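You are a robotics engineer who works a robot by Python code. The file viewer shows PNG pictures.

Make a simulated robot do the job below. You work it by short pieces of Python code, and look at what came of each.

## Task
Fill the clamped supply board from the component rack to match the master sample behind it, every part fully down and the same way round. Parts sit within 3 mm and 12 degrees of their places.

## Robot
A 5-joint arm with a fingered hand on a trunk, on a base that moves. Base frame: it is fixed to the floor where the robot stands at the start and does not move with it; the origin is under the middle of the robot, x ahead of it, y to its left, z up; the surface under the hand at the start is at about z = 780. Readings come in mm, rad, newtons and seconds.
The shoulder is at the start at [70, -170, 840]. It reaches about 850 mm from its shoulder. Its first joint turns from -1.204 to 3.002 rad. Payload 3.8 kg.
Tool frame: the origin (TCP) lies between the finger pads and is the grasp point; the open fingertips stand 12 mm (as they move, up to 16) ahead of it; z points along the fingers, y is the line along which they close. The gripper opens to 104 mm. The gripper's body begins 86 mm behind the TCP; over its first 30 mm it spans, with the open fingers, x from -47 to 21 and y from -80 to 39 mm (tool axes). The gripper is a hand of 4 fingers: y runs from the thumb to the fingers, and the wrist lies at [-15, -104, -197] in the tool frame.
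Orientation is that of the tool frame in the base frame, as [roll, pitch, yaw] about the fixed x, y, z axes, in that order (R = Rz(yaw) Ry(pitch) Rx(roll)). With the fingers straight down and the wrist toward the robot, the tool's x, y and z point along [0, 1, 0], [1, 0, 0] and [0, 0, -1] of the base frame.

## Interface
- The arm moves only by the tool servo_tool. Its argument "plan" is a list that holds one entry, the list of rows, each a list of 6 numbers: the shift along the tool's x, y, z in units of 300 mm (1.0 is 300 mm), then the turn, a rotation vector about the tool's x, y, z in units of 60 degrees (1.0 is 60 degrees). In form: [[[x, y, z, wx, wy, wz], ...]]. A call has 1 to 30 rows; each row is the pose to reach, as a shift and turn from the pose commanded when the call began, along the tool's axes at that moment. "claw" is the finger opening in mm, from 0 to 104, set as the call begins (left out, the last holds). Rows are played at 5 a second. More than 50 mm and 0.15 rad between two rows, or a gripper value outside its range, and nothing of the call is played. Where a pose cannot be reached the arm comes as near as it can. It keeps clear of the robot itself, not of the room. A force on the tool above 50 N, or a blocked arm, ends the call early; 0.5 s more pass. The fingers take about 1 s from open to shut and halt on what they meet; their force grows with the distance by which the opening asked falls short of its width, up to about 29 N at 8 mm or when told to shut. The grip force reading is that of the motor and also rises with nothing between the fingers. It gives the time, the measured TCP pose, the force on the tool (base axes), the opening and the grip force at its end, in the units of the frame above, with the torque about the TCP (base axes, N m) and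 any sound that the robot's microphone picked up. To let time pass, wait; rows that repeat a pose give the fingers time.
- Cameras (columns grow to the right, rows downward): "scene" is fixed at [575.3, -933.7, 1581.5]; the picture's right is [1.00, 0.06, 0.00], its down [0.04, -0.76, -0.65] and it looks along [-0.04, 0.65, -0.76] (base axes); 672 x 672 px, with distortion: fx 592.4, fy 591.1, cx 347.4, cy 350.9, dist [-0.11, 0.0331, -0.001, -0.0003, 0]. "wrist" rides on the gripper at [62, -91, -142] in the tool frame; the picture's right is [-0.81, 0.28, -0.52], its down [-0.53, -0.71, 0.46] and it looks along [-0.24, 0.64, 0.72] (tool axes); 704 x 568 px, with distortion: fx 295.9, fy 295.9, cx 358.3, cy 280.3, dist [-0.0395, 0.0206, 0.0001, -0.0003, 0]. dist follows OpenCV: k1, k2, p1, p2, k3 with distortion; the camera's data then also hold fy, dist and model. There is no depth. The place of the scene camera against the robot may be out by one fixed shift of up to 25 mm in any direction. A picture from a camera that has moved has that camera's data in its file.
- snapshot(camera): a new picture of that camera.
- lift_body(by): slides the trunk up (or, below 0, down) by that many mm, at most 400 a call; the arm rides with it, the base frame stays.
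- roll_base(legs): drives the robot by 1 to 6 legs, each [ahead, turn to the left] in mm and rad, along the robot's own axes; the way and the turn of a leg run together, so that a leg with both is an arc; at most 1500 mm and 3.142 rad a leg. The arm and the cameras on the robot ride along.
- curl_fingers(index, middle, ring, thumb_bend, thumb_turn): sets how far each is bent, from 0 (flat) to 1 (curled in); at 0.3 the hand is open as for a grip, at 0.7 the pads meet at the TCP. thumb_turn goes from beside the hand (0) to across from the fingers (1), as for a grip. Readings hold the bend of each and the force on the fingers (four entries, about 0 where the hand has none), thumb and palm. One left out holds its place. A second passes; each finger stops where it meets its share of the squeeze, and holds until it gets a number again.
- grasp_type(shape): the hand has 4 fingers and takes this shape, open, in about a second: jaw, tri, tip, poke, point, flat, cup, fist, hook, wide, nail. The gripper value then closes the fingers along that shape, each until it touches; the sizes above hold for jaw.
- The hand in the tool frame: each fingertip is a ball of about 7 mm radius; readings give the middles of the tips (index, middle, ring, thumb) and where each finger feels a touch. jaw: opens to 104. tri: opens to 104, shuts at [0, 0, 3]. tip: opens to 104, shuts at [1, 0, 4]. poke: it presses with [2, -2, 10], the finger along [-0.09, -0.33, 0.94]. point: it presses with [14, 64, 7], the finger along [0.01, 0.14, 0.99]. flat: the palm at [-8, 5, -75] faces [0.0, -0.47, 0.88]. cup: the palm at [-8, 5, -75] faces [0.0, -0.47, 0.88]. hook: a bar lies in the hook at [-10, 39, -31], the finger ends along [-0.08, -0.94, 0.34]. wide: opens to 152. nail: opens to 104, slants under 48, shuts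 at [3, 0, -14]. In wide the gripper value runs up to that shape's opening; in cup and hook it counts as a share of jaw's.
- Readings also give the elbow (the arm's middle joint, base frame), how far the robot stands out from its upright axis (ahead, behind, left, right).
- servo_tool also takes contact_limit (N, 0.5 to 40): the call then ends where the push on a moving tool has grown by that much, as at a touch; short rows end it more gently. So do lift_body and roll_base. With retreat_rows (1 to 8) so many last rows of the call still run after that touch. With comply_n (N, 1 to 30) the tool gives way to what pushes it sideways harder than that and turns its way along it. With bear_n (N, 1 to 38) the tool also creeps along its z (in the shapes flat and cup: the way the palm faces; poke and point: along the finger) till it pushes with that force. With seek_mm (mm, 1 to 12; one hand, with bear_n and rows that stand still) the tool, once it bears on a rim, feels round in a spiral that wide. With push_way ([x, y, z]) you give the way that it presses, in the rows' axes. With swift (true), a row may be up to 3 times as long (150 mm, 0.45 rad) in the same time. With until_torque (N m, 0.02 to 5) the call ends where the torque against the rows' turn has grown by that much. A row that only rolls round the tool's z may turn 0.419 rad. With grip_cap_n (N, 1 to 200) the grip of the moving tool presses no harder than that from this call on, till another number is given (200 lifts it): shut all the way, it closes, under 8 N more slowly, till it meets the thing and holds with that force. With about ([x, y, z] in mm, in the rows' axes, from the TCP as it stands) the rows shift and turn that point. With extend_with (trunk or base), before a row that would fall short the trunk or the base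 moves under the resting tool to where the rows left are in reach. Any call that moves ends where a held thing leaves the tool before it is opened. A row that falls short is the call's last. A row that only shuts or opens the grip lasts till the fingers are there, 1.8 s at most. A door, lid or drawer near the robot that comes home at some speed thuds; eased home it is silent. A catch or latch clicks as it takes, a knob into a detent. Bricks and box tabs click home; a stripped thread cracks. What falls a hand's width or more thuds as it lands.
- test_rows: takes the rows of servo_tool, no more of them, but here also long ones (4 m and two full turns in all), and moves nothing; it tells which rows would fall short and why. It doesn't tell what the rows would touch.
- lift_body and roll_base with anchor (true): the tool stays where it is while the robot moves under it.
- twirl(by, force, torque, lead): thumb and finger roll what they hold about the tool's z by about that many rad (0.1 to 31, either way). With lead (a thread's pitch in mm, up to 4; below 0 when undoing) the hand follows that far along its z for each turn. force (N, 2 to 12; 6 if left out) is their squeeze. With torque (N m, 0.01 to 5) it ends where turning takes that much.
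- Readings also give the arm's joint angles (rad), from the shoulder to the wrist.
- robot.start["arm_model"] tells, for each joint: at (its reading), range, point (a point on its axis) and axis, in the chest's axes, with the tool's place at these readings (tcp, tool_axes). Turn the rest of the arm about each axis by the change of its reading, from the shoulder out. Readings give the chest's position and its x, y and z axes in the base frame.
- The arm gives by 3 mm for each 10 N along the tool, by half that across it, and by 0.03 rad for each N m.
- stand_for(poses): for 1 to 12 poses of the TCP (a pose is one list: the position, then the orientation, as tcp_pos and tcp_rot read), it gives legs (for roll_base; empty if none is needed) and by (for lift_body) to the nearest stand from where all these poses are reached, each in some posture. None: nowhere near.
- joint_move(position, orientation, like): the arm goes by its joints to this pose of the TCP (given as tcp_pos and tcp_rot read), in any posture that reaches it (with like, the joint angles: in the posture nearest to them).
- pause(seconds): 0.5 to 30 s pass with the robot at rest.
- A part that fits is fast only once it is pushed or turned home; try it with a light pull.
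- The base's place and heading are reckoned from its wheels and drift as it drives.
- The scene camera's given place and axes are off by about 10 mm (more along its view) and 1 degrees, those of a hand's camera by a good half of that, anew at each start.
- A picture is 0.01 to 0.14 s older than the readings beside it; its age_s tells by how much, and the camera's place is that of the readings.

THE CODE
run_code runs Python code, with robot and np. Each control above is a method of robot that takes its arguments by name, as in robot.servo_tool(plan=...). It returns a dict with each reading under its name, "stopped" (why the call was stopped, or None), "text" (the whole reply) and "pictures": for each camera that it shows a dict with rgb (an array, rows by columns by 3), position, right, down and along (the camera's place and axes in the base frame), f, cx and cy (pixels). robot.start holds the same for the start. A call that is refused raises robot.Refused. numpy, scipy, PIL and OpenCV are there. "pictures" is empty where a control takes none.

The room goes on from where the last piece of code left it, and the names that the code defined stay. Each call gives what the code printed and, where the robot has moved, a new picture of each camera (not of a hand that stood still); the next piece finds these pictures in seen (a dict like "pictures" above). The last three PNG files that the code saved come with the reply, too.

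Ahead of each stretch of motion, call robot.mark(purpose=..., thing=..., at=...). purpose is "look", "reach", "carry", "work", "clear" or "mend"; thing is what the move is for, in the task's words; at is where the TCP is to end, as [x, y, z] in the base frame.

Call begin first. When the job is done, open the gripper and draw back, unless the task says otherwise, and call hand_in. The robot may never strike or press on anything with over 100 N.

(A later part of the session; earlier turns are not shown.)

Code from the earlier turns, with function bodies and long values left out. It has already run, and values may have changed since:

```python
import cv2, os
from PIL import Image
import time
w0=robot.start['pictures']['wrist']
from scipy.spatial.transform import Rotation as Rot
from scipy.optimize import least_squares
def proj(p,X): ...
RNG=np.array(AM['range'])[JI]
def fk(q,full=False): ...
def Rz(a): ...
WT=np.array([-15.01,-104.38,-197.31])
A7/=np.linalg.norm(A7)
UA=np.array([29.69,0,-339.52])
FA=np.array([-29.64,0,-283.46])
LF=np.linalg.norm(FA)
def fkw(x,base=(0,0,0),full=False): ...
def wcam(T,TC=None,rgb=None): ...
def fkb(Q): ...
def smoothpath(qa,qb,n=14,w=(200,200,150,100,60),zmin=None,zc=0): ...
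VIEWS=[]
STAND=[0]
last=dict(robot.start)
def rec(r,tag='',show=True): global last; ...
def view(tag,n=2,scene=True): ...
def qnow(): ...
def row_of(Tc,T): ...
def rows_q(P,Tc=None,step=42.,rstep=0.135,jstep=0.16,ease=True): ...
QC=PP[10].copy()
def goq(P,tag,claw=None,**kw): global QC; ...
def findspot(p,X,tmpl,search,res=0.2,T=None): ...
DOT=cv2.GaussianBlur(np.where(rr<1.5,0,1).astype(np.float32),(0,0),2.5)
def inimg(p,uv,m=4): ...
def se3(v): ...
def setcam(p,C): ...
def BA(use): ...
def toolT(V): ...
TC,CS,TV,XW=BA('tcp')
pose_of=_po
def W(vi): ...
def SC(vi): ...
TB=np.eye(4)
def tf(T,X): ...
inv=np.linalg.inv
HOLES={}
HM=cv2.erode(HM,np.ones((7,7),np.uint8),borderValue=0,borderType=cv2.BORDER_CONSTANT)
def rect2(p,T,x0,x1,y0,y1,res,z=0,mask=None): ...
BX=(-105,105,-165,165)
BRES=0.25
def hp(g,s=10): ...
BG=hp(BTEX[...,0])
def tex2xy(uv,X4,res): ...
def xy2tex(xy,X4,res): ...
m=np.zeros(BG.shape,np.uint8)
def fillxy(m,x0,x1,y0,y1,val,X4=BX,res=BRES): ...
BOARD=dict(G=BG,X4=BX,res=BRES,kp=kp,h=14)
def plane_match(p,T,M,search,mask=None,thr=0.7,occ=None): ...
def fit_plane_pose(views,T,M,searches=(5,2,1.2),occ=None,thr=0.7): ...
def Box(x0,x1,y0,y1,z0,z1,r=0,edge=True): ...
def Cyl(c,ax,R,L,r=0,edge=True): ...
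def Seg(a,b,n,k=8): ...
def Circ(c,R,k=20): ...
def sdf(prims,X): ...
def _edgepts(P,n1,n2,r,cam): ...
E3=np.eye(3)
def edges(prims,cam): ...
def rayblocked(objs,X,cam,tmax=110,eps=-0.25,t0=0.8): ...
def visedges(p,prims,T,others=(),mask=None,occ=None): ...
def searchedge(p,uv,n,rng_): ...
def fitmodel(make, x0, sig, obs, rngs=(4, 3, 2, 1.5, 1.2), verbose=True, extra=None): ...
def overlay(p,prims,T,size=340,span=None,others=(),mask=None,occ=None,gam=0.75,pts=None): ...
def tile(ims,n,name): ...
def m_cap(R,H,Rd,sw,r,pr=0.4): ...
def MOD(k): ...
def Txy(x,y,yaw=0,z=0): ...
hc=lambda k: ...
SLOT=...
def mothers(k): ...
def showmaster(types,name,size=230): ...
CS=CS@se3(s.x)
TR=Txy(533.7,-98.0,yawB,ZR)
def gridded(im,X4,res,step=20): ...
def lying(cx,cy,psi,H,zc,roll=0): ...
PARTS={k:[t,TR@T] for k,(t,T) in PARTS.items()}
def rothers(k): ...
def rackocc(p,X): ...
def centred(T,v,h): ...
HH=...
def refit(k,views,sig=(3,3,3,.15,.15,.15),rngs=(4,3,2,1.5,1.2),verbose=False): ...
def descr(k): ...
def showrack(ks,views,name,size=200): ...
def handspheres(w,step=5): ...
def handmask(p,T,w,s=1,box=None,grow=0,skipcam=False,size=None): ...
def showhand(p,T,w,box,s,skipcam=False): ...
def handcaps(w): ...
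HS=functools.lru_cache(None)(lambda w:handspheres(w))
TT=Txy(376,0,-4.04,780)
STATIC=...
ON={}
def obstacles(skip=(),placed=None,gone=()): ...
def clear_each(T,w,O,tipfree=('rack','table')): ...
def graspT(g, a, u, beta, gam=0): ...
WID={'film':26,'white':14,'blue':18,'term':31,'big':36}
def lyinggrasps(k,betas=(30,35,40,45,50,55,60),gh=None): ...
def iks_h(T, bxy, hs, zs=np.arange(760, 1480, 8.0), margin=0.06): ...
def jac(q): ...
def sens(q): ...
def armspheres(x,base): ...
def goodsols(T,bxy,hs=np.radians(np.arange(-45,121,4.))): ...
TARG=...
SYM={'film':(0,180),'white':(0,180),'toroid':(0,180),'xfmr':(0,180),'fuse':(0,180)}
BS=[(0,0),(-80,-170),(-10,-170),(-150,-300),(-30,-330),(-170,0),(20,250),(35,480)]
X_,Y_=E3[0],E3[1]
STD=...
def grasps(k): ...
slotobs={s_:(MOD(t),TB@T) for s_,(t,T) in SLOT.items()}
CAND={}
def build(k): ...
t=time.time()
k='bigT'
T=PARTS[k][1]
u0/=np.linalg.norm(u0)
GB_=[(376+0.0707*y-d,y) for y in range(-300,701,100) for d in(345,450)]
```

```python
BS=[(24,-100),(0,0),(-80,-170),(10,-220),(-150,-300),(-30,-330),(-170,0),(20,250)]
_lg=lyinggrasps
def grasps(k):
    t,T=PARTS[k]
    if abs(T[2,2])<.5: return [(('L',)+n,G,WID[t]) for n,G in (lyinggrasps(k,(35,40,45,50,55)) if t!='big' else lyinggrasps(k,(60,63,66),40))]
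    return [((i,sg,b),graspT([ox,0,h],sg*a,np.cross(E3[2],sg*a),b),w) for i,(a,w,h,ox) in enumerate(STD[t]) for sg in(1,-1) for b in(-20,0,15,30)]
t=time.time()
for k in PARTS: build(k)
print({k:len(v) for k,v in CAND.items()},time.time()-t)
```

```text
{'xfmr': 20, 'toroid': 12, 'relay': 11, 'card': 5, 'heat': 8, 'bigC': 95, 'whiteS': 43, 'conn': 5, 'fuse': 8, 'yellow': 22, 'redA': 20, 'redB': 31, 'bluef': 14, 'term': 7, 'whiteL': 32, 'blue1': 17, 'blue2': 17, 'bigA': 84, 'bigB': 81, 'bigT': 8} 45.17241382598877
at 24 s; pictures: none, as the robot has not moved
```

```python
import random,math
PK=list(PARTS); SK=list(SLOT)
def pen(c): return np.where(c<0,12+4*(-c),np.where(c<2.5,3+3.6*(2.5-c),np.maximum(0,(7-c))*.65))
def ikcost(n):
    best=99
    for i,v in enumerate(n):
        if v: best=min(best,(0 if i==0 else 2.5)+(2.5 if v==1 else 1.2 if v<4 else 0))
    return best
def tables():
    TAB={}
    for k,L in CAND.items():
        if k in ON.values(): continue
        for sl in TARG[k]:
            C=[c for c in L if c['sl']==sl]
            if not C: continue
            P=np.array([[c['cp'].get(p,20) for p in PK] for c in C]); Q=np.array([[c['cq'].get('@'+s,20) for s in SK] for c in C])
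            sp=np.array([min([20]+[v+(2.5 if a=='rack' else 0) for a,v in c['cp'].items() if a in STATIC]) for c in C]); sq=np.array([min([20]+[v for a,v in c['cq'].items() if a in STATIC]) for c in C])
            b=np.array([ikcost(c['ikp'])+ikcost(c['ikq'])+(0 if c['n'][0]=='L' else .02*abs(c['n'][2])) for c in C]); TAB[k,sl]=(C,P,Q,sp,sq,b)
    return TAB
TAB=tables()
def evalplan(plan,detail=False):
    rack=np.array([p not in ON.values() for p in PK]); brd=np.array([s in ON for s in SK]); tot=0; out=[]
    for k,sl in plan:
        if (k,sl) not in TAB: return 1e4
        rack[PK.index(k)]=False; C,P,Q,sp,sq,b=TAB[k,sl]
        cp=np.minimum(sp,P[:,rack].min(1)) if rack.any() else sp; cq=np.minimum(sq,Q[:,brd].min(1)) if brd.any() else sq
        c=b+.6*pen(cp)+pen(cq); i=c.argmin(); tot+=c[i]; brd[SK.index(sl)]=True
        if detail: out.append((k,sl,C[i],cp[i],cq[i],c[i]))
    return out if detail else tot
def anneal(plan,iters=9000,T0=4,fixed=0):
    cur=list(plan); cc=evalplan(cur); best=(cc,cur)
    for it in range(iters):
        Tm=T0*(1-it/iters)**2+.03; n=list(cur)
        if random.random()<.25:
            i=random.randrange(fixed,len(n)); js=[j for j in range(fixed,len(n)) if j!=i and n[j][1] in TARG[n[i][0]]]
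            if not js: continue
            j=random.choice(js)
            if random.random()<.5: n[i],n[j]=(n[i][0],n[j][1]),(n[j][0],n[i][1])
            else: n[i],n[j]=(n[j][0],n[i][1]),(n[i][0],n[j][1])
        else: e=n.pop(random.randrange(fixed,len(n))); n.insert(random.randrange(fixed,len(n)+1),e)
        c=evalplan(n)
        if c<cc or random.random()<math.exp((cc-c)/Tm): cur,cc=n,c
        if cc<best[0]: best=(cc,cur)
    return best
def showplan(plan):
    for k,sl,c,cp,cq,cost in evalplan(plan,True): print('%-7s->%-7s'%(k,sl),c['n'],c['f'],'pick %.1f place %.1f cost %.1f'%(cp,cq,cost),c['ikp'],c['ikq'])
plan0=[('bigB','cap4'),('term','term'),('redA','red2'),('bluef','bluef'),('redB','red1'),('blue1','blueB'),('blue2','blueC'),('whiteL','whiteB'),('whiteS','whiteC'),('conn','conn'),('xfmr','xfmr'),('relay','relay'),('yellow','yellow'),('toroid','toroid'),('heat','heat'),('bigA','cap3'),('bigT','cap1'),('bigC','cap2'),('fuse','fuse'),('card','card')]
t=time.time(); res=[anneal(plan0,14000) for _ in range(4)]; print([round(r_[0],1) for r_ in res],time.time()-t)
PLAN=min(res,key=lambda r_:r_[0])[1]; showplan(PLAN)
```

```text
[np.float64(49.3), np.float64(47.9), np.float64(53.0), np.float64(43.5)] 71.27230596542358
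bigB   ->cap1    (3, 1, 30) 0 pick 20.0 place 20.0 cost 0.6 [6, 6, 8, 8, 10, 8, 11, 4] [4, 7, 2, 6, 7, 6]
yellow ->yellow  (0, 1, 0) 0 pick 20.0 place 20.0 cost 0.0 [6, 6, 11, 10, 10, 10, 18, 4] [16, 16, 18, 11, 9, 9]
fuse   ->fuse    (0, -1, 30) 180 pick 20.0 place 20.0 cost 1.8 [2, 0, 4, 4, 6, 6, 0, 0] [6, 3, 7, 0, 10, 1]
term   ->term    ('L', 1, 45) 0 pick -3.6 place 20.0 cost 15.9 [5, 2, 11, 10, 0, 13, 0, 0] [5, 8, 7, 3, 12, 3]
toroid ->toroid  (0, 1, 0) 180 pick 20.0 place 6.4 cost 1.6 [10, 12, 14, 10, 14, 11, 10, 13] [2, 3, 2, 1, 1, 0]
blue2  ->blueC   ('L', -1, 35) 0 pick 8.6 place 20.0 cost 2.5 [16, 16, 15, 12, 14, 11, 5, 0] [1, 6, 4, 0, 3, 3]
redA   ->red2    ('L', 1, 45) 0 pick 8.0 place 20.0 cost 0.0 [17, 18, 13, 16, 8, 13, 1, 3] [5, 5, 10, 4, 8, 8]
whiteL ->whiteC  ('L', 1, 50) 0 pick 10.3 place 20.0 cost 2.5 [0, 0, 1, 3, 0, 4, 0, 0] [4, 4, 9, 4, 9, 9]
relay  ->relay   (1, -1, -20) 0 pick 5.7 place 20.0 cost 0.9 [13, 6, 13, 17, 2, 15, 0, 1] [7, 5, 4, 5, 2, 2]
redB   ->red1    ('L', -1, 45) 180 pick 20.0 place 20.0 cost 1.2 [2, 7, 5, 1, 5, 7, 9, 10] [15, 12, 14, 10, 10, 7]
bluef  ->bluef   ('L', 1, 40) 0 pick 3.9 place 7.0 cost 6.2 [0, 0, 0, 0, 0, 0, 0, 1] [5, 6, 11, 5, 6, 6]
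xfmr   ->xfmr    (0, 1, 0) 0 pick 20.0 place 20.0 cost 0.0 [10, 10, 17, 10, 14, 13, 11, 18] [6, 5, 11, 8, 20, 7]
bigT   ->cap3    ('L', 1, 66) 0 pick 20.0 place 20.0 cost 0.0 [5, 0, 0, 0, 0, 0, 0, 0] [7, 9, 6, 6, 5, 4]
bigC   ->cap2    (3, 1, 0) 0 pick 20.0 place 20.0 cost 0.0 [9, 11, 14, 3, 4, 0, 17, 16] [13, 17, 15, 10, 15, 9]
whiteS ->whiteB  (0, 1, 0) 0 pick 20.0 place 3.0 cost 2.6 [9, 10, 10, 9, 15, 11, 17, 9] [4, 0, 5, 5, 13, 6]
heat   ->heat    (0, 1, 15) 0 pick 20.0 place 20.0 cost 0.3 [10, 11, 14, 9, 14, 11, 6, 13] [8, 0, 4, 16, 9, 18]
blue1  ->blueB   ('L', -1, 35) 0 pick 8.6 place 3.4 cost 2.3 [4, 8, 7, 1, 6, 0, 9, 16] [15, 13, 14, 10, 11, 9]
card   ->card    (0, 1, -20) 0 pick 20.0 place 20.0 cost 0.4 [6, 9, 7, 2, 4, 0, 17, 16] [9, 13, 9, 7, 8, 2]
bigA   ->cap4    (3, 1, 0) 0 pick 20.0 place 20.0 cost 0.0 [4, 4, 4, 4, 0, 3, 0, 3] [17, 11, 16, 11, 17, 11]
conn   ->conn    (0, 1, 0) 0 pick 1.2 place 20.0 cost 4.7 [7, 7, 10, 10, 11, 9, 19, 5] [6, 9, 1, 4, 2, 4]
at 24 s; pictures: none, as the robot has not moved
```

```python
src_ctl='''
PINS={'film':[(-11.25,0),(11.25,0)],'white':[(-3.75,0),(3.75,0)],'blue':[(-3.75,0),(3.75,0)],'big':[(-5,0),(5,0)],'term':[(-10,0),(10,0)],'conn':[(-6,0),(6,0)],'toroid':[(-12,0),(12,0)],'xfmr':[(-9,9),(9,-9)],
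 'relay':[tuple(h-SLOT['relay'][1][:2,3]) for h in HOLES['relay']],'heat':[tuple(h-SLOT['heat'][1][:2,3]) for h in HOLES['heat']],'card':[(0,-22),(0,22)],'fuse':[(0,-14),(0,14)]}
rh=[(105,y+d) for y in(130,65,-65,-130) for d in(-5,5)]+[(x,y+d) for x,y in((35,-65),(-35,-65),(-105,65),(-105,-130)) for d in(-11.25,11.25)]+[(x,y+d) for x,y in((-35,130),(-35,0),(-35,-130),(-105,130)) for d in(-3.75,3.75)]+[(-35,55),(-35,75),(23,65),(47,65),(26,139),(44,121)]
RHOLE=np.c_[np.array(rh,float)*1.001+[-.08,-.05],np.zeros(len(rh))]
ST=dict(D=np.eye(4),moved=False,held=None,Gh=None,w=60)
def odom(r=None): return np.array((r or last)['robot x, y, heading'],float)
def base_w():
    o=odom(); B=ST['D']@Txy(o[0],o[1],np.degrees(o[2])); return np.array([B[0,3],B[1,3],np.arctan2(B[1,0],B[0,0])])
def tool_w(): return ST['D']@pose_of(last)
def wmask(w):
    m=1-handmask(wcam(np.eye(4),TC,w0['rgb']),np.eye(4),w,grow=1.2,skipcam=True); m[:,440:]&=HM[:,440:]; return m
def partobjs(skip=()): return [(MOD(t),T) for k,(t,T) in PARTS.items() if k not in skip]
def occ_parts(p,X): return ~rayblocked(partobjs(),X+[0,0,.5],np.array(p['position']),tmax=230 if ST['held'] else 90,eps=3.0,t0=0.5)
def rack_match(p,mask,search):
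    X=tf(TR,RHOLE); uv=proj(p,X); ok=occ_parts(p,X); out=[]
    for x,u,o in zip(X,uv,ok):
        if not o or not inimg(p,u,6) or not mask[int(u[1]),int(u[0])] or (x-p['position'])@p['along']<.45*np.linalg.norm(x-p['position']): continue
        Y,s=findspot(p,x,DOT,search)
        if Y is not None and s>.8: out.append((x,proj(p,Y)[0]))
    return out
def coarse(p,mask,site,rad=26):
    if site=='rack':
        res=.5; X4=(-170,170,-200,200); im,w=rect2(p,TR,*X4,res,mask=mask); g=im.max(2).astype(np.float32)
        k=np.arange(-8,9)*res; t=cv2.GaussianBlur((np.hypot(*np.meshgrid(k,k))>1.5).astype(np.float32),(0,0),1.2)
        C=np.pad(cv2.matchTemplate(g,t,cv2.TM_CCOEFF_NORMED),8); C=np.nan_to_num(C)*(w>0)*(cv2.GaussianBlur(g,(0,0),3)-cv2.GaussianBlur(g,(0,0),.7)>12); C=cv2.dilate(np.maximum(C-.55,0),np.ones((3,3)))
        pts=RHOLE; F=TR
    else:
        res=.5; X4=(-135,135,-195,195); im,w=rect2(p,TB,*X4,res,mask=mask); C=np.clip(hp(im[...,0],5),0,60)*(w>0)*(cv2.GaussianBlur(im[...,1].astype(np.float32)-im[...,0],(0,0),5)>15); C=cv2.GaussianBlur(C,(0,0),.8)
        v,u=np.nonzero((BG[::3,::3]>45)&(BMASK[::3,::3]>0)); pts=np.c_[tex2xy(np.c_[u*3,v*3],BX,BRES),0*u]; F=TB
    best=(-1,); n=int(rad/res); C=C.astype(np.float32)
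    for a in np.arange(-3,3.01,.5):
        uv=xy2tex((pts@Rz(a).T)[:,:2],X4,res).round().astype(int)-n; t=np.zeros((C.shape[0]-2*n,C.shape[1]-2*n),np.float32)
        k=(uv>=0).all(1)&(uv[:,0]<t.shape[1])&(uv[:,1]<t.shape[0]); t[uv[k,1],uv[k,0]]=1
        R_=cv2.matchTemplate(C,t,cv2.TM_CCORR); i,j=np.unravel_index(R_.argmax(),R_.shape); sc_=R_[i,j]*(1-.02*abs(a))
        if sc_>best[0]: best=(sc_,Txy(-(i-n)*res,-(j-n)*res,a))
    return F@inv(best[1])@inv(F)
def localise(V,site,quiet=False):
    To=toolT(V); mask=wmask(V['r']['gripper_width']); rgb=V['w']['rgb']; T0_=ST['D']@To; Tp=T0_
    if ST['moved']: Tp=coarse(wcam(Tp,TC,rgb),mask,site)@Tp
    sD=np.array([6,6,.02]) if ST['moved'] else np.array([.4,.4,.0006]); T=Tp; c=Tp[:3,3].copy()
    def Dm(v): return Txy(c[0]+v[0],c[1]+v[1],np.degrees(v[2]))@Txy(-c[0],-c[1])
    x=np.zeros(9)
    for se in(3,1.4):
        if ST['held']: PARTS[ST['held']][1]=T@inv(ST['Gh'])
        p=wcam(T,TC,rgb); mr=rack_match(p,mask,se); mb=[(tf(TB,a),b) for a,b,_ in plane_match(p,TB,BOARD,se,mask,.75,occ_parts)]
        M=mr+mb; X=np.array([m[0] for m in M]).reshape(-1,3); U=np.array([m[1] for m in M]).reshape(-1,2); sg=np.r_[[.15]*len(mr),[.2]*len(mb)][:,None]
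        def f(x):
            r=((proj(wcam(Dm(x)@Tp@se3(x[3:]),TC),X)-U)/sg).ravel() if len(M) else np.zeros(0)
            return np.r_[r/np.sqrt(1+(r/(2.5*se/1.4))**2)**.5,x[:3]/sD,x[3:]/np.r_[[.5]*3,[.0012]*3]]
        x=least_squares(f,x,x_scale=[1,1,.003,1,1,1,.003,.003,.003]).x; T=Dm(x)@Tp@se3(x[3:])
    e=np.linalg.norm(proj(wcam(T,TC),X)-U,axis=1) if len(M) else np.array([9.])
    ST['D']=Dm(x)@Tp@inv(To); ST['moved']=False; V['T']=T; V['mask']=mask; V['D']=ST['D'].copy(); V['nf']=len(M); ST['T']=T
    if ST['held']: PARTS[ST['held']][1]=T@inv(ST['Gh'])
    if not quiet: print('loc: rack %d board %d med %.2f px; shift'%(len(mr),len(mb),np.median(e)),(T[:3,3]-T0_[:3,3]).round(1),'rot',np.degrees(Rot.from_matrix(T[:3,:3]@T0_[:3,:3].T).as_rotvec()).round(2),'tcp',T[:3,3].round(1))
    return T
def heldspheres():
    if not ST['held']: return np.zeros((0,3)),np.zeros(0)
    t=PARTS[ST['held']][0]; P=edges([p for p in MOD(t) if p['t']!='line'],np.array([300,200,400.]))[0][::2]; P=np.vstack([P,[(a,b,-5 if t not in('card','fuse') else 5) for a,b in PINS[t]]])
    return tf(inv(ST['Gh']),P),np.zeros(len(P))
def clear_states(states,w):
    O=obstacles(skip=[ST['held']]); P,Rr,K=HS(int(round(w))); Ph,Rh=heldspheres(); P=np.vstack([P,Ph]); Rr=np.r_[Rr,Rh]; Xs=[]
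    for x,b in states:
        A,Ra=armspheres(x,b); Xs.append(np.vstack([tf(fkw(x,b),P),A]))
    Xs=np.array(Xs); Rr=np.r_[Rr,Ra]; low=(Xs[...,2]-Rr<965)|(Xs[...,0]+Rr>880); best=(99,'',-1); Rb=np.broadcast_to(Rr,low.shape)[low]; idx=np.nonzero(low)[0]
    if low.any():
        for k,(pr,To) in O.items():
            d=sdf(pr,tf(inv(To),Xs[low]))-Rb
            if d.min()<best[0]: best=(round(float(d.min()),1),k,int(idx[d.argmin()]))
    return best
def wrap(a): return (a+np.pi)%(2*np.pi)-np.pi
def legs_to(b0,b1):
    d=np.array(b1[:2])-b0[:2]; L=np.linalg.norm(d)
    if L<1: return [[0.,float(wrap(b1[2]-b0[2]))]] if abs(b1[2]-b0[2])>.012 else []
    a=np.arctan2(d[1],d[0]); opts=[]
    for sg in(1,-1):
        h=wrap(a+(0 if sg>0 else np.pi))
        for t1 in np.r_[0,np.linspace(-1.6,1.6,65)]:
            half=wrap(h-b0[2]-t1)
            if abs(half)>.9: continue
            arc=sg*L*(half/np.sin(half) if abs(half)>1e-6 else 1); t2=wrap(b1[2]-b0[2]-t1-2*half)
            lg=[l for l in([0.,t1],[arc,2*half],[0.,t2]) if abs(l[0])>0 or abs(l[1])>.026]
            opts.append((abs(t1)+abs(2*half)*.8+abs(t2)+.3*len(lg),[[float(u),float(v)] for u,v in lg]))
    return min(opts)[1]
def basepath(b,legs,n=10):
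    out=[np.array(b,float)]
    for s,t in legs:
        for k in range(n):
            x,y,h=out[-1]; out.append(np.array([x+s/n*np.cos(h+t/n/2),y+s/n*np.sin(h+t/n/2),h+t/n]))
    return out
def trunk(): return last['chest position'][2]
def options(T,bases=None,zref=None,top=6,show=True,bias=0):
    b0=base_w(); out=[]; zref=trunk() if zref is None else zref
    for bxy in [tuple(b0[:2])]+list(bases or []):
        Sx=goodsols(T,bxy,np.sort(np.r_[np.radians(np.arange(-45,131,3.)),b0[2]]))
        for s in Sx:
            b1=np.r_[bxy,s[0]]; lg=legs_to(b0,b1); m=np.minimum(s[1:6]-RNG[:,0],RNG[:,1]-s[1:6]).min()
            c=sum(abs(l[1])*1.5+abs(l[0])/200+.5 for l in lg)+np.abs(s[1:6]-QC).max()*1.3+abs(s[6]-zref)/60+s[7]*25+s[8]/20+max(0,.25-m)*10
            out.append(dict(c=c,b=b1,q=s[1:6],z=s[6],legs=lg,dq=s[7],dz=s[8]))
    out.sort(key=lambda o:o['c'])
    if show:
        for i,o in enumerate(out[:top]): print(i,'c%.1f'%o['c'],'base',o['b'][:2].round(),'h%.0f'%np.degrees(o['b'][2]),'q',o['q'],'z%.0f dq%.3f dz%.0f'%(o['z'],o['dq'],o['dz']),np.round(o['legs'],2).tolist())
    return out
def plan_transfer(o,hover,w,minc=14,order=None):
    b0=base_w(); z0=trunk(); best=None
    for zt in o['z']+hover+np.arange(0,200,10.):
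        if zt>1485: break
        bp=basepath(b0,o['legs']); P=smoothpath(QC,o['q'],n=10,zmin=min(fk(QC)[2,3],fk(o['q'])[2,3]),zc=0) if best is None else P
        best=0
        for od in ([order] if order else ['ba','ab']):
            Pf=np.array([np.interp(np.linspace(0,10,31),np.arange(11),P[:,j]) for j in range(5)]).T
            sts=([(np.r_[QC,zt],b) for b in bp]+[(np.r_[q,zt],bp[-1]) for q in Pf]) if od=='ba' else ([(np.r_[q,zt],b0) for q in Pf]+[(np.r_[o['q'],zt],b) for b in bp])
            c=clear_states(sts,w)
            if c[0]>=minc:
                print('transfer: trunk %+.0f to %.0f, hover %.0f, order %s, clear'%(zt-z0,zt,zt-o['z'],od),c,'rows',len(rows_q(P)[0]),'max tcp z %.0f'%(fkb(P)[1][:,2].max()+zt)); return dict(o=o,zt=zt,P=P,od=od,w=w)
    print('no transfer',c)
def lift(dz,tag='lift',**kw):
    return rec(robot.lift_body(by=float(dz),**kw),tag)
def roll(legs):
    if legs: rec(robot.roll_base(legs=legs),'roll'); ST['moved']=True; STAND[0]+=1
def do_transfer(tr,claw=None):
    if abs(tr['zt']-trunk())>3: lift(tr['zt']-trunk())
    if tr['od']=='ba': roll(tr['o']['legs'])
    rows,_=rows_q(tr['P']); t_=robot.test_rows(plan=[rows[:30]])['text']
    if not t_.startswith('every'): print(t_); raise RuntimeError('rows short')
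    goq(tr['P'],'arm',claw)
    if tr['od']=='ab': roll(tr['o']['legs'])
def solve_to(Tcur,Tt):
    q=qnow(); B=Tcur@inv(fk(q)); x=np.r_[q,0.]
    for it in range(25):
        Tq=Txy(0,0,0,x[5])@B@fk(x[:5]); J=jac(x[:5]); J[:3,:5]=B[:3,:3]@J[:3,:5]; J[3:,:5]=B[:3,:3]@J[3:,:5]
        e=np.r_[Tt[:3,3]-Tq[:3,3],Rot.from_matrix(Tt[:3,:3]@Tq[:3,:3].T).as_rotvec()]; d=np.linalg.solve(J,e); x+=d/max(1,np.abs(d[:5]).max()/.15)
    return x[:5]-q,x[5]
def perr(T,Tt):
    return 'err mm %s deg %s'%((T[:3,3]-Tt[:3,3]).round(2),np.degrees(Rot.from_matrix(T[:3,:3]@Tt[:3,:3].T).as_rotvec()).round(2))
'''
BMASK=m.copy() if m.shape==BG.shape else None
exec(src_ctl)
for k in('xfmr','toroid','relay','heat','bigC','whiteS','conn','yellow','card','fuse'):
    T=inv(TR)@PARTS[k][1]; print(k,T[:2,3].round(1),np.degrees(np.arctan2(T[1,0],T[0,0])).round(1),end='; ')
print()
for vi,site in((4,'rack'),(5,'rack'),(9,'board')):
    Tb=VIEWS[vi]['T'].copy(); ST['D']=Txy(9,-14,.8); ST['moved']=True; t=time.time(); T=localise(VIEWS[vi],site); print(perr(T,Tb),time.time()-t); VIEWS[vi]['T']=Tb
for c in CAND['yellow']:
    if c['n'][2] in(0,15): print(c['n'],c['f'],c['ikp'],c['ikq'],{a:round(b) for a,b in c['cp'].items()})
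```

```text
xfmr [ 35.  129.9] -0.2; toroid [34.8 64.9] -0.2; relay [34.9  0. ] -179.9; heat [106.   0.] -0.1; bigC [105.1 -65.2] -89.6; whiteS [-34.7 130.1] 90.7; conn [-105.8   -0.8] 91.9; yellow [-104.5 -130.1] 90.5; card [  35.5 -129.9] 0.1; fuse [-104.9  -66.1] 1.0; 
loc: rack 13 board 23 med 0.09 px; shift [-12.3   8.1   0.1] rot [ 0.1   0.03 -0.74] tcp [ 455.4 -257.4  923.6]
err mm [ 0.06 -0.2   0.11] deg [0.06 0.04 0.01] 3.1944739818573
loc: rack 12 board 74 med 0.09 px; shift [-13.2   6.5  -0.3] rot [ 0.05  0.06 -0.81] tcp [ 491.  -323.7  967.8]
err mm [ 0.06 -0.2   0.07] deg [ 0.05  0.02 -0.01] 2.319289207458496
loc: rack 2 board 232 med 0.05 px; shift [-15.4   6.1   0.3] rot [ 0.01 -0.07 -0.8 ] tcp [ 527.7 -434.5  939.2]
err mm [-0.04 -0.01  0.03] deg [-0.01 -0.02 -0.  ] 2.944467782974243
(0, 1, 0) 0 [6, 6, 11, 10, 10, 10, 18, 4] [16, 16, 18, 11, 9, 9] {}
(0, 1, 15) 0 [8, 12, 9, 4, 9, 4, 12, 14] [14, 20, 7, 3, 0, 3] {}
(0, -1, 0) 180 [0, 0, 0, 0, 0, 0, 0, 2] [16, 16, 18, 11, 9, 9] {'rackclips': 4, 'fuse': 4}
(0, -1, 15) 180 [0, 0, 0, 0, 0, 0, 0, 1] [14, 20, 7, 3, 0, 3] {'rackclips': 4, 'fuse': 4}
(1, 1, 15) 0 [0, 0, 0, 0, 2, 2, 0, 0] [12, 0, 12, 18, 14, 16] {'whiteL': -2}
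(1, 1, 15) 180 [0, 0, 0, 0, 2, 2, 0, 0] [2, 3, 3, 1, 3, 0] {'whiteL': -2}
(1, -1, 0) 0 [0, 1, 5, 0, 6, 3, 3, 11] [3, 3, 3, 2, 2, 1] {'whiteL': -2}
(1, -1, 0) 180 [0, 1, 5, 0, 6, 3, 3, 11] [2, 0, 3, 5, 9, 8] {'whiteL': -2}
(1, -1, 15) 0 [0, 0, 6, 0, 4, 2, 5, 8] [2, 3, 3, 1, 3, 0] {'whiteL': -2}
(1, -1, 15) 180 [0, 0, 6, 0, 4, 2, 5, 8] [12, 0, 12, 18, 14, 16] {'whiteL': -2}
at 24 s; pictures: none, as the robot has not moved
```

```python
for k,(x,y,a) in dict(xfmr=(35,130,0),toroid=(35,65,0),bigC=(105,-65,-90),whiteS=(-35,130,90),yellow=(-105,-130,90),relay=(34.9,0,180),heat=(106,0,0)).items(): PARTS[k][1]=TR@Txy(x,y,a)
ST['D']=np.eye(4); ST['moved']=False; localise(VIEWS[9],'board')
HOME=(-70,-160)
JOB=dict(k='yellow',sl='yellow',f=0,G=graspT([0,0,14.5],X_,Y_,0),w=26)
def Tpick(): return PARTS[JOB['k']][1]@JOB['G']
def Tslot(): return TB@SLOT[JOB['sl']][1]@Txy(0,0,JOB['f'])
op=options(Tpick(),[HOME],zref=trunk()-40,top=12)
print('place'); _=options(Tslot()@JOB['G'],[HOME],top=0); 
for s_ in goodsols(Tslot()@JOB['G'],HOME): print(np.degrees(s_[0]).round(),s_[1:])
```

```text
loc: rack 2 board 232 med 0.05 px; shift [-0.4 -0.4  0.3] rot [ 0.01 -0.07  0.  ] tcp [ 527.7 -434.5  939.2]
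0 c3.7 base [ 1. -1.] h9 q [-0.9   2.16  1.94  0.42  1.02] z1190 dq0.046 dz14 [[0.0, 0.16]]
1 c4.5 base [ 1. -1.] h12 q [-0.97  2.08  1.91  0.39  0.97] z1219 dq0.045 dz12 [[0.0, 0.21]]
2 c4.6 base [ 1. -1.] h6 q [-0.82  2.25  1.97  0.46  1.09] z1152 dq0.049 dz17 [[0.0, 0.11]]
3 c5.3 base [ 1. -1.] h15 q [-1.02  2.    1.88  0.37  0.92] z1243 dq0.045 dz11 [[0.0, 0.26]]
4 c6.1 base [ 1. -1.] h18 q [-1.06  1.92  1.85  0.36  0.87] z1264 dq0.044 dz10 [[0.0, 0.32]]
5 c6.8 base [ 1. -1.] h3 q [-0.68  2.34  2.    0.56  1.19] z1094 dq0.065 dz27 [[0.0, 0.05]]
6 c6.8 base [ 1. -1.] h21 q [-1.09  1.84  1.82  0.36  0.84] z1281 dq0.044 dz10 [[0.0, 0.37]]
7 c7.5 base [ -70. -160.] h30 q [-0.88  2.04  1.99  0.19  1.24] z1200 dq0.045 dz12 [[0.0, 1.15], [-174.33, 0.01], [0.0, -0.64]]
8 c8.0 base [ -70. -160.] h33 q [-0.93  1.95  1.95  0.17  1.18] z1227 dq0.045 dz11 [[0.0, 1.15], [-174.33, 0.01], [0.0, -0.58]]
9 c8.3 base [ -70. -160.] h27 q [-0.81  2.14  2.02  0.22  1.31] z1167 dq0.047 dz14 [[0.0, 1.15], [-174.33, 0.01], [0.0, -0.69]]
10 c8.7 base [ -70. -160.] h36 q [-0.97  1.86  1.92  0.16  1.12] z1250 dq0.045 dz11 [[0.0, 1.15], [-174.33, 0.01], [0.0, -0.53]]
11 c9.2 base [ -70. -160.] h39 q [-1.    1.77  1.88  0.16  1.08] z1271 dq0.045 dz10 [[0.0, 1.15], [-174.33, 0.01], [0.0, -0.48]]
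place
-5.0 [  -0.91    2.37    1.5     0.1     2.35 1087.19    0.05   14.96]
-1.0 [  -0.94    2.25    1.5     0.04    2.28 1123.77    0.05   12.95]
3.0 [  -0.97    2.13    1.49    0.      2.21 1153.84    0.05   11.72]
7.0 [  -0.98    2.      1.47   -0.02    2.15 1180.11    0.05   10.92]
11.0 [  -0.99    1.88    1.45   -0.03    2.08 1204.12    0.05   10.44]
15.0 [  -0.99    1.76    1.41   -0.03    2.02 1226.83    0.05   10.23]
19.0 [  -0.98    1.64    1.36   -0.02    1.95 1248.85    0.05   10.28]
23.0 [  -0.96    1.52    1.3     0.      1.89 1270.59    0.05   10.61]
27.0 [  -0.94    1.4     1.22    0.04    1.83 1292.21    0.05   11.23]
31.0 [  -0.91    1.29    1.13    0.08    1.77 1313.66    0.06   12.12]
35.0 [  -0.87    1.19    1.02    0.14    1.72 1334.55    0.06   13.2 ]
39.0 [  -0.83    1.09    0.89    0.21    1.67 1354.      0.06   14.27]
43.0 [  -0.78    1.01    0.73    0.3     1.63 1370.42    0.06   15.02]
47.0 [  -0.73    0.94    0.56    0.4     1.6  1381.4     0.07   15.16]
51.0 [  -0.68    0.88    0.36    0.52    1.59 1384.02    0.08   14.86]
63.0 [   2.58    2.35    0.26   -0.95   -1.51 1344.59    0.09   16.64]
67.0 [   2.59    2.36    0.48   -1.11   -1.47 1314.02    0.09   19.86]
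71.0 [   2.58    2.36    0.7    -1.3    -1.4  1260.05    0.09   28.94]
at 24 s; pictures: none, as the robot has not moved
```

```python
def solcost(s): m=np.minimum(s[1:6]-RNG[:,0],RNG[:,1]-s[1:6]).min(); return s[7]*25+s[8]/20+max(0,.25-m)*10
def legcost(lg): return sum(abs(l[1])*1.5+abs(l[0])/200+.8 for l in lg)
def pairs(Tp,Tq,bp=(),bq=(),top=5,zref=None):
    b0=base_w(); hs=np.sort(np.r_[np.radians(np.arange(-45,131,3.)),b0[2]]); zref=trunk()-40 if zref is None else zref
    A=[(np.r_[b,s[0]],s) for b in [tuple(b0[:2])]+list(bp) for s in goodsols(Tp,b,hs)]; B=[(np.r_[b,s[0]],s) for b in [tuple(b0[:2])]+list(bp)+list(bq) for s in goodsols(Tq,b,hs)]; out=[]
    A=sorted([(legcost(legs_to(b0,a))+solcost(s)+np.abs(s[1:6]-QC).max()*1.3+abs(s[6]-zref)/60,i) for i,(a,s) in enumerate(A)])[:25],A
    for ca,i in A[0]:
        a,s=A[1][i]
        for b,u in B:
            c=ca+solcost(u)+np.abs(s[1:6]-u[1:6]).max()*1.3+abs(s[6]-u[6])/60+(legcost(legs_to(a,b)) if np.linalg.norm(a[:2]-b[:2])<1 else 3+np.linalg.norm(a[:2]-b[:2])/200+1.5*abs(a[2]-b[2]))
            out.append((c,a,s,b,u))
    out.sort(key=lambda o:o[0]); res=[]
    for c,a,s,b,u in out[:top]:
        print('c%.1f'%c,a[:2].round(),'h%.0f'%np.degrees(a[2]),s[1:6],'z%.0f'%s[6],'->',b[:2].round(),'h%.0f'%np.degrees(b[2]),u[1:6],'z%.0f'%u[6])
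        res.append(dict(b=a,q=s[1:6],z=s[6],legs=legs_to(b0,a),next=b))
    return res
op=pairs(Tpick(),Tslot()@JOB['G'])
tr=plan_transfer(op[0],40,40)
robot.mark(purpose='reach',thing='yellow film capacitor',at=Tpick()[:3,3].round().tolist())
do_transfer(tr,claw=40); print(last['fingertips'])
V=view('hover yellow'); T=localise(V,'rack'); print(perr(T,Tpick()))
```

```text
c8.2 [ 1. -1.] h9 [-0.9   2.16  1.94  0.42  1.02] z1190 -> [ 1. -1.] h9 [-0.95  1.7   0.97  0.47  1.87] z1179
c9.0 [ 1. -1.] h9 [-0.9   2.16  1.94  0.42  1.02] z1190 -> [ 1. -1.] h12 [-0.95  1.62  0.93  0.48  1.83] z1195
c9.0 [ 1. -1.] h6 [-0.82  2.25  1.97  0.46  1.09] z1152 -> [ 1. -1.] h6 [-0.95  1.77  1.01  0.46  1.9 ] z1162
c9.1 [ 1. -1.] h12 [-0.97  2.08  1.91  0.39  0.97] z1219 -> [ 1. -1.] h12 [-0.95  1.62  0.93  0.48  1.83] z1195
c9.3 [ 1. -1.] h9 [-0.9   2.16  1.94  0.42  1.02] z1190 -> [ 1. -1.] h6 [-0.95  1.77  1.01  0.46  1.9 ] z1162
transfer: trunk -10 to 1230, hover 40, order ba, clear (20.8, 'card', 23) rows 8 max tcp z 929
lift time_s=24.8 tcp_pos=[528.1, -434.3, 929.6] tcp_rot=[-2.86, 0.669, 2.545] contact_force=[-0.3, -0.2, -0.2] gripper_width=60.1 grip_force=0.0 joint_angles=[-0.846, 2.194, 0.0, 1.864, 0.0, -0.333, 1.08] chest_position=[-0.1, 0.2, 1230.6] robot_x=[0.7, -0.4, -0.002]
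roll time_s=26.0 tcp_pos=[590.1, -346.9, 927.5] tcp_rot=[-2.859, 0.668, 2.7] contact_force=[-0.7, -0.5, -0.8] gripper_width=60.1 grip_force=0.0 joint_angles=[-0.846, 2.194, 0.0, 1.862, 0.0, -0.333, 1.08] chest_position=[-0.1, -0.3, 1230.6] robot_x=[-2.3, -3.8, 0.16]
arm time_s=28.2 tcp_pos=[420.1, -222.3, 885.0] tcp_rot=[-3.139, -0.005, 3.088] contact_force=[0.1, 0.7, 0.1] gripper_width=39.8 grip_force=0.1 joint_angles=[-0.908, 2.164, 0.0, 1.939, 0.0, 0.419, 1.023] chest_position=[0.0, -0.1, 1230.6] robot_x=[-2.3, -3.8, 0.16] EX {"joints allow a turn about the tool's z of": [0.0, 0.0]}
   dq [-0.004, 0.003, -0.003, 0.003, -0.0]
[[0.5, 26.3, 4.3], [-8.4, -2.7, -46.3], [-25.2, -7.6, -54.8], [0.5, -28.0, 2.7]]
view 10 hover yellow
code23:19: RuntimeWarning: overflow encountered in cast
  P=tf(T,np.c_[X.ravel(),Y.ravel(),np.full(X.size,z)]); uv=proj(p,P).astype(np.float32); R,K,c,d=camRK(p); dist=np.linalg.norm(P-c,axis=1); dep=(P-c)@R[2]; uv[dep<0.45*dist]=-100
loc: rack 5 board 0 med 0.06 px; shift [1.2 1.6 0. ] rot [-0.01 -0.01  0.14] tcp [ 420.4 -220.2  884.5]
err mm [-1.27  1.23 40.1 ] deg [-0.09  0.21  0.26]
at 28 s; pictures: scene, wrist
```

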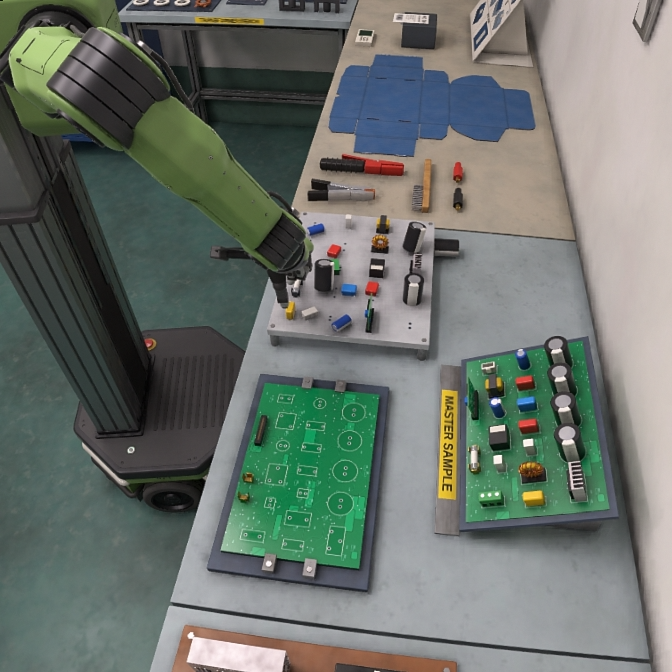

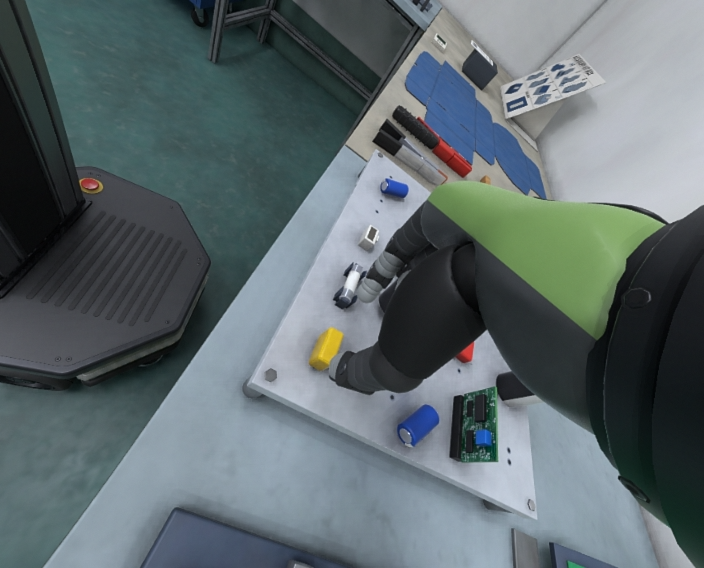

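```python
import warnings; warnings.filterwarnings('ignore')
def WV(V): return wcam(V['T'],TC,V['w']['rgb'])
def flatmove(T,v,h):
    c=tf(T,[0,0,h]); return Txy(c[0]+v[0],c[1]+v[1],np.degrees(v[2]))@Txy(-c[0],-c[1])@T
def seepart(k,V,update=True,sig=(1.5,1.5,.03),rngs=(3,2,1.5,1.2)):
    t,T=PARTS[k]; pr=MOD(t); obs=[dict(p=WV(V),mask=V['mask'],others=rothers(k),occ=rackocc)]
    x,sd,_=fitmodel(lambda x:(pr,[flatmove(T,x,HH[t])]),np.zeros(3),sig,obs,rngs,False)
    print(k,'seen off by',x[:2].round(2),'%.1f deg'%np.degrees(x[2]),'sd',sd[:2].round(2))
    if update: PARTS[k][1]=flatmove(T,x,HH[t])
def closeup(V,ks,name='a.png',span=62,size=620,hand=True,scene=True):
    p=WV(V); w=V['r']['gripper_width']; c=proj(p,tf(PARTS[ks[0]][1],[0,0,HH[PARTS[ks[0]][0]]]))[0]; ims=[]
    for p,mask,sp in [(p,V['mask'],span)]+([(setcam(V['s'],CS),None,int(span*.62))] if scene else []):
        c=proj(p,tf(PARTS[ks[0]][1],[0,0,HH[PARTS[ks[0]][0]]]))[0].astype(int); box=(c[0]-sp,c[1]-sp,c[0]+sp,c[1]+sp); s=size/(2*sp)
        im=np.array(Image.fromarray(p['rgb']).crop(box).resize((size,size),Image.LANCZOS)); im=(255*(im/255.)**.75).astype(np.uint8)
        def dot(u,r,col): q=((u+.5-box[:2])*s-.5)*16; cv2.circle(im,(int(q[0]),int(q[1])),r,col,-1,cv2.LINE_AA,4)
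        for k in ks:
            t,T=PARTS[k]; uv,n,wt=visedges(p,MOD(t),T,rothers(k),mask)
            for u in uv[wt>0]: dot(u,20,(255,0,255))
        t,T=PARTS[ks[0]]
        if t not in('card','fuse'):
            for u in proj(p,tf(T,[(a,b,-5) for a,b in PINS[t]])): dot(u,26,(0,255,255))
        if hand:
            m=handmask(p,V['T'],w,s,box,skipcam=mask is not None,size=im.shape[:2]); cv2.drawContours(im,cv2.findContours(m,cv2.RETR_LIST,cv2.CHAIN_APPROX_NONE)[0],-1,(255,128,0),1)
        ims.append(im)
    tile(ims,len(ims),name)
seepart('yellow',V,False); seepart('fuse',V,False); seepart('blue2',V,False); seepart('conn',V,False)
closeup(V,['yellow','fuse'],span=85)
print(solve_to(V['T'],Tpick()))
```

```text
yellow seen off by [ 0.06 -0.39] 0.2 deg sd [0.12 0.14]
fuse seen off by [0.19 0.65] -1.2 deg sd [0.1  0.17]
blue2 seen off by [ 0.27 -0.06] 0.1 deg sd [0.09 0.08]
conn seen off by [-0.14  0.14] -0.1 deg sd [0.12 0.22]
(array([ 0.  , -0.01, -0.  ,  0.  , -0.  ]), np.float64(-39.97950217713855))
at 28 s; pictures: a.png
```

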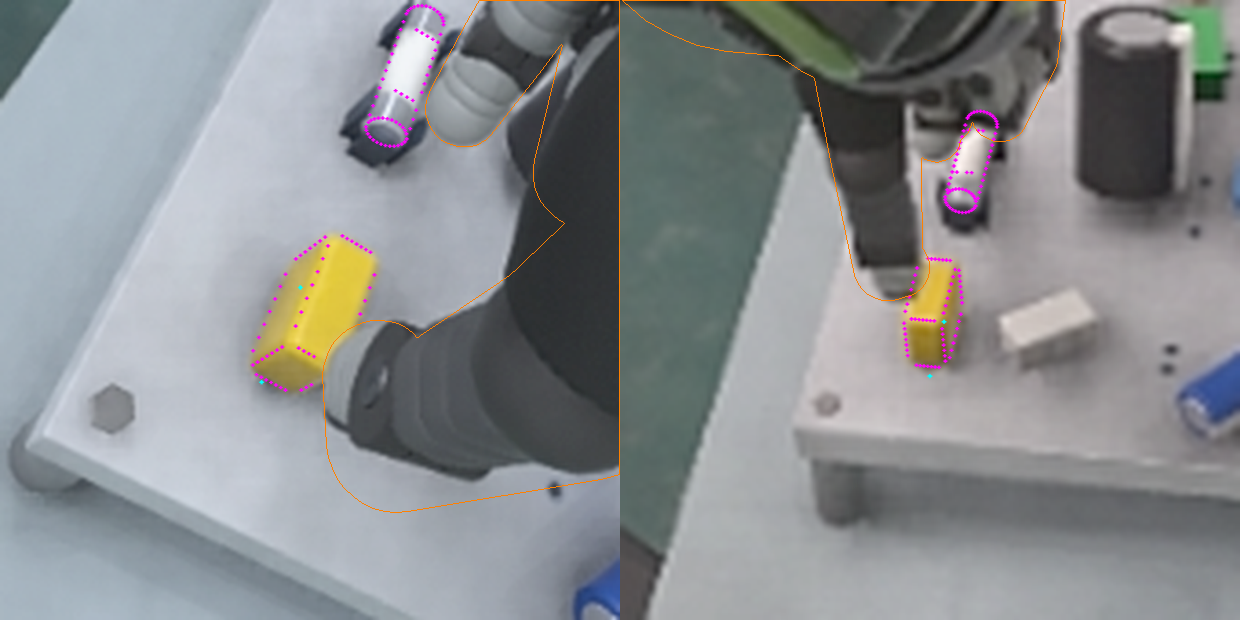

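```python
TIPC=np.array([0.3,-0.2,3.5]); JOB['G']=graspT([0,0,14.5],X_,Y_,0)
def trim(Tt,Tcur=None,claw=None,tag='trim',n=1):
    global QC
    dq,dz=solve_to(ST['T'] if Tcur is None else Tcur,Tt)
    if np.abs(dq).max()>.09: goq([QC,QC+dq],tag,claw); return dz
    kw={} if claw is None else dict(claw=claw)
    rec(robot.servo_tool(plan=[[row_of(fk(QC),fk(QC+dq*(i+1)/n)).tolist() for i in range(n)]],**kw),tag,False); QC=QC+dq
    print(tag,'dq',dq.round(4).tolist(),'F',last['contact_force'],last['stopped'] or ''); return dz
def short(r):
    s='t=%.0f tcp=%s F=%s w=%s gf=%s'%(r['time_s'],r['tcp_pos'],r['contact_force'],r['gripper_width'],r['grip_force'])
    if r.get('stopped'): s+=' STOPPED: '+str(r['stopped'])
    ex={k:v for k,v in r.items() if k not in robot.start and not k.startswith('joints allow')}
    return s+(' EX '+str(ex) if ex else '')
dz=trim(Tpick()); lift(dz,'down')
V=view('at yellow'); T=localise(V,'rack'); print(perr(T,Tpick())); seepart('yellow',V,False); print(last['fingertips'])
```

```text
trim dq [0.0011, -0.0053, -0.005, 0.0018, -0.0016] F [-0.5, 0.3, 0.5] 
down t=30 tcp=[422.0, -222.4, 844.2] F=[0.0, -0.3, 0.0] w=39.8 gf=0.1
view 11 at yellow
loc: rack 2 board 0 med 0.04 px; shift [-0.1  0.  -0. ] rot [-0.  0.  0.] tcp [ 422.4 -220.6  844.5]
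err mm [0.47 1.16 0.23] deg [-0.09  0.15  0.16]
yellow seen off by [0.06 0.27] -0.1 deg sd [0.09 0.14]
[[0.5, 26.3, 4.3], [-8.4, -2.7, -46.3], [-25.2, -7.6, -54.8], [0.5, -28.0, 2.7]]
at 30 s; pictures: scene, wrist
```

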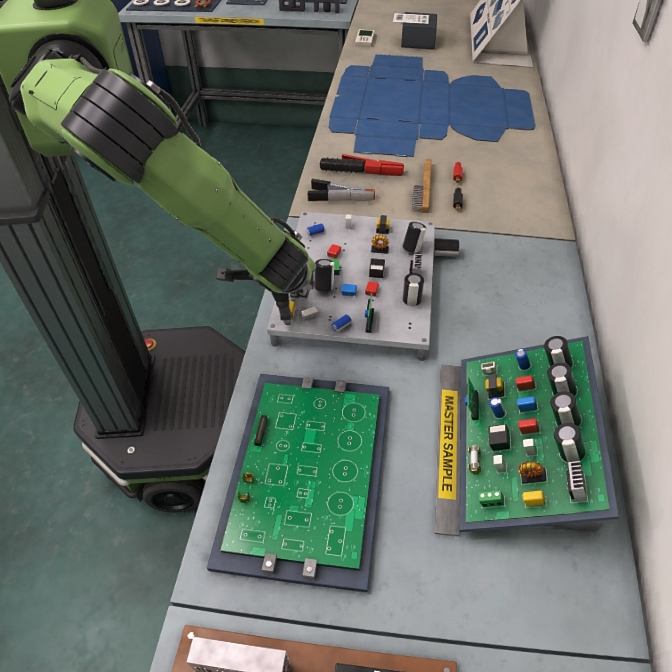

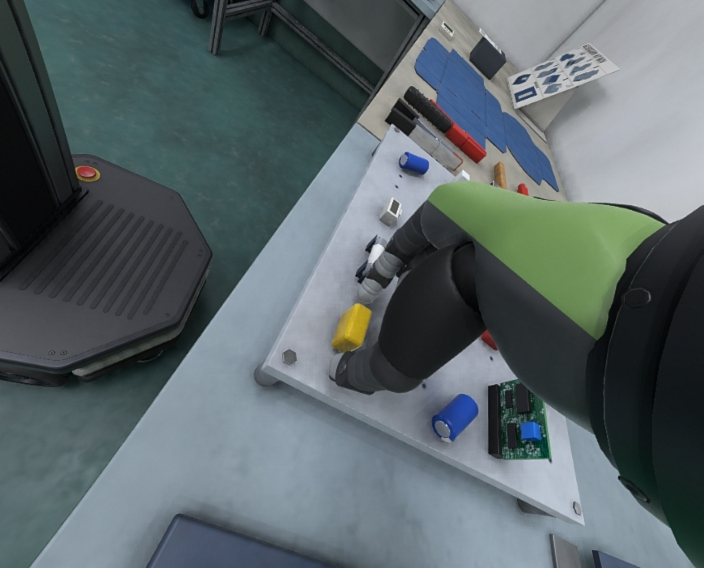

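```python
def close(cap=12,claw=0):
    r=rec(robot.servo_tool(plan=[[[0]*6]],claw=claw,grip_cap_n=cap),'close'); print('   tips',r['fingertips'][0],r['fingertips'][3],'ff',r['finger forces'],'bend',r['bend']); return r
r=close(12); print(r['text'])
V=view('grip yellow'); T=localise(V,'rack'); print(perr(T,Tpick())); seepart('yellow',V,False); closeup(V,['yellow'],span=70)
```

```text
close t=31 tcp=[421.9, -222.6, 843.8] F=[0.3, 0.1, 0.0] w=23.4 gf=11.7 EX {'mean force': [-0.03, -0.13, 0.2], 'touch': [[1.3, 12.5, 4.4], None, None, [0.3, -13.6, 2.9]]}
   tips [0.9, 16.6, 3.7] [0.4, -18.8, 2.8] ff [10.9, 0.1, 0.0, 0.0, 11.0, 0.1] bend [0.62, 0.96, 0.98, 0.61, 1.0]
time_s: 31.1
tcp_pos: [421.9, -222.6, 843.8]
tcp_rot: [-3.14, -0.003, 3.086]
contact_force: [0.3, 0.1, 0.0]
mean force: [-0.03, -0.13, 0.2]
ft_torque: [-0.01, 0.01, 0.01]
gripper_width: 23.4
grip_force: 11.7
shape: tip
bend: [0.62, 0.96, 0.98, 0.61, 1.0]
finger forces: [10.9, 0.1, 0.0, 0.0, 11.0, 0.1]
fingertips: [[0.9, 16.6, 3.7], [-9.0, -3.3, -51.7], [-25.6, -6.7, -60.2], [0.4, -18.8, 2.8]]
touch: [[1.3, 12.5, 4.4], -, -, [0.3, -13.6, 2.9]]
joint angles: [-0.906, 2.164, 0.0, 1.932, 0.0, 0.426, 1.025]
elbow: [305.3, -409.4, 1284.9]
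joints allow a turn about the tool's z of: [0.0, 0.0]
trunk travel left (down, up): [-643.0, 297.0]
robot x, y, heading: [-2.3, -3.8, 0.16]
stands out: [435.0, 272.0, 309.0, 527.0]
chest position: [1.1, -1.0, 1189.9]
chest axes: [[0.9878, 0.1556, 0.0], [-0.1556, 0.9878, 0.0002], [0.0, -0.0002, 1.0]]
view 12 grip yellow
loc: rack 2 board 0 med 0.04 px; shift [-0. -0. -0.] rot [-0.    0.    0.01] tcp [ 422.3 -220.8  844.1]
err mm [ 0.36  0.92 -0.19] deg [-0.09  0.16  0.16]
yellow seen off by [ 0.11 -0.22] 1.3 deg sd [0.12 0.46]
at 31 s; pictures: scene, wrist, a.png
```

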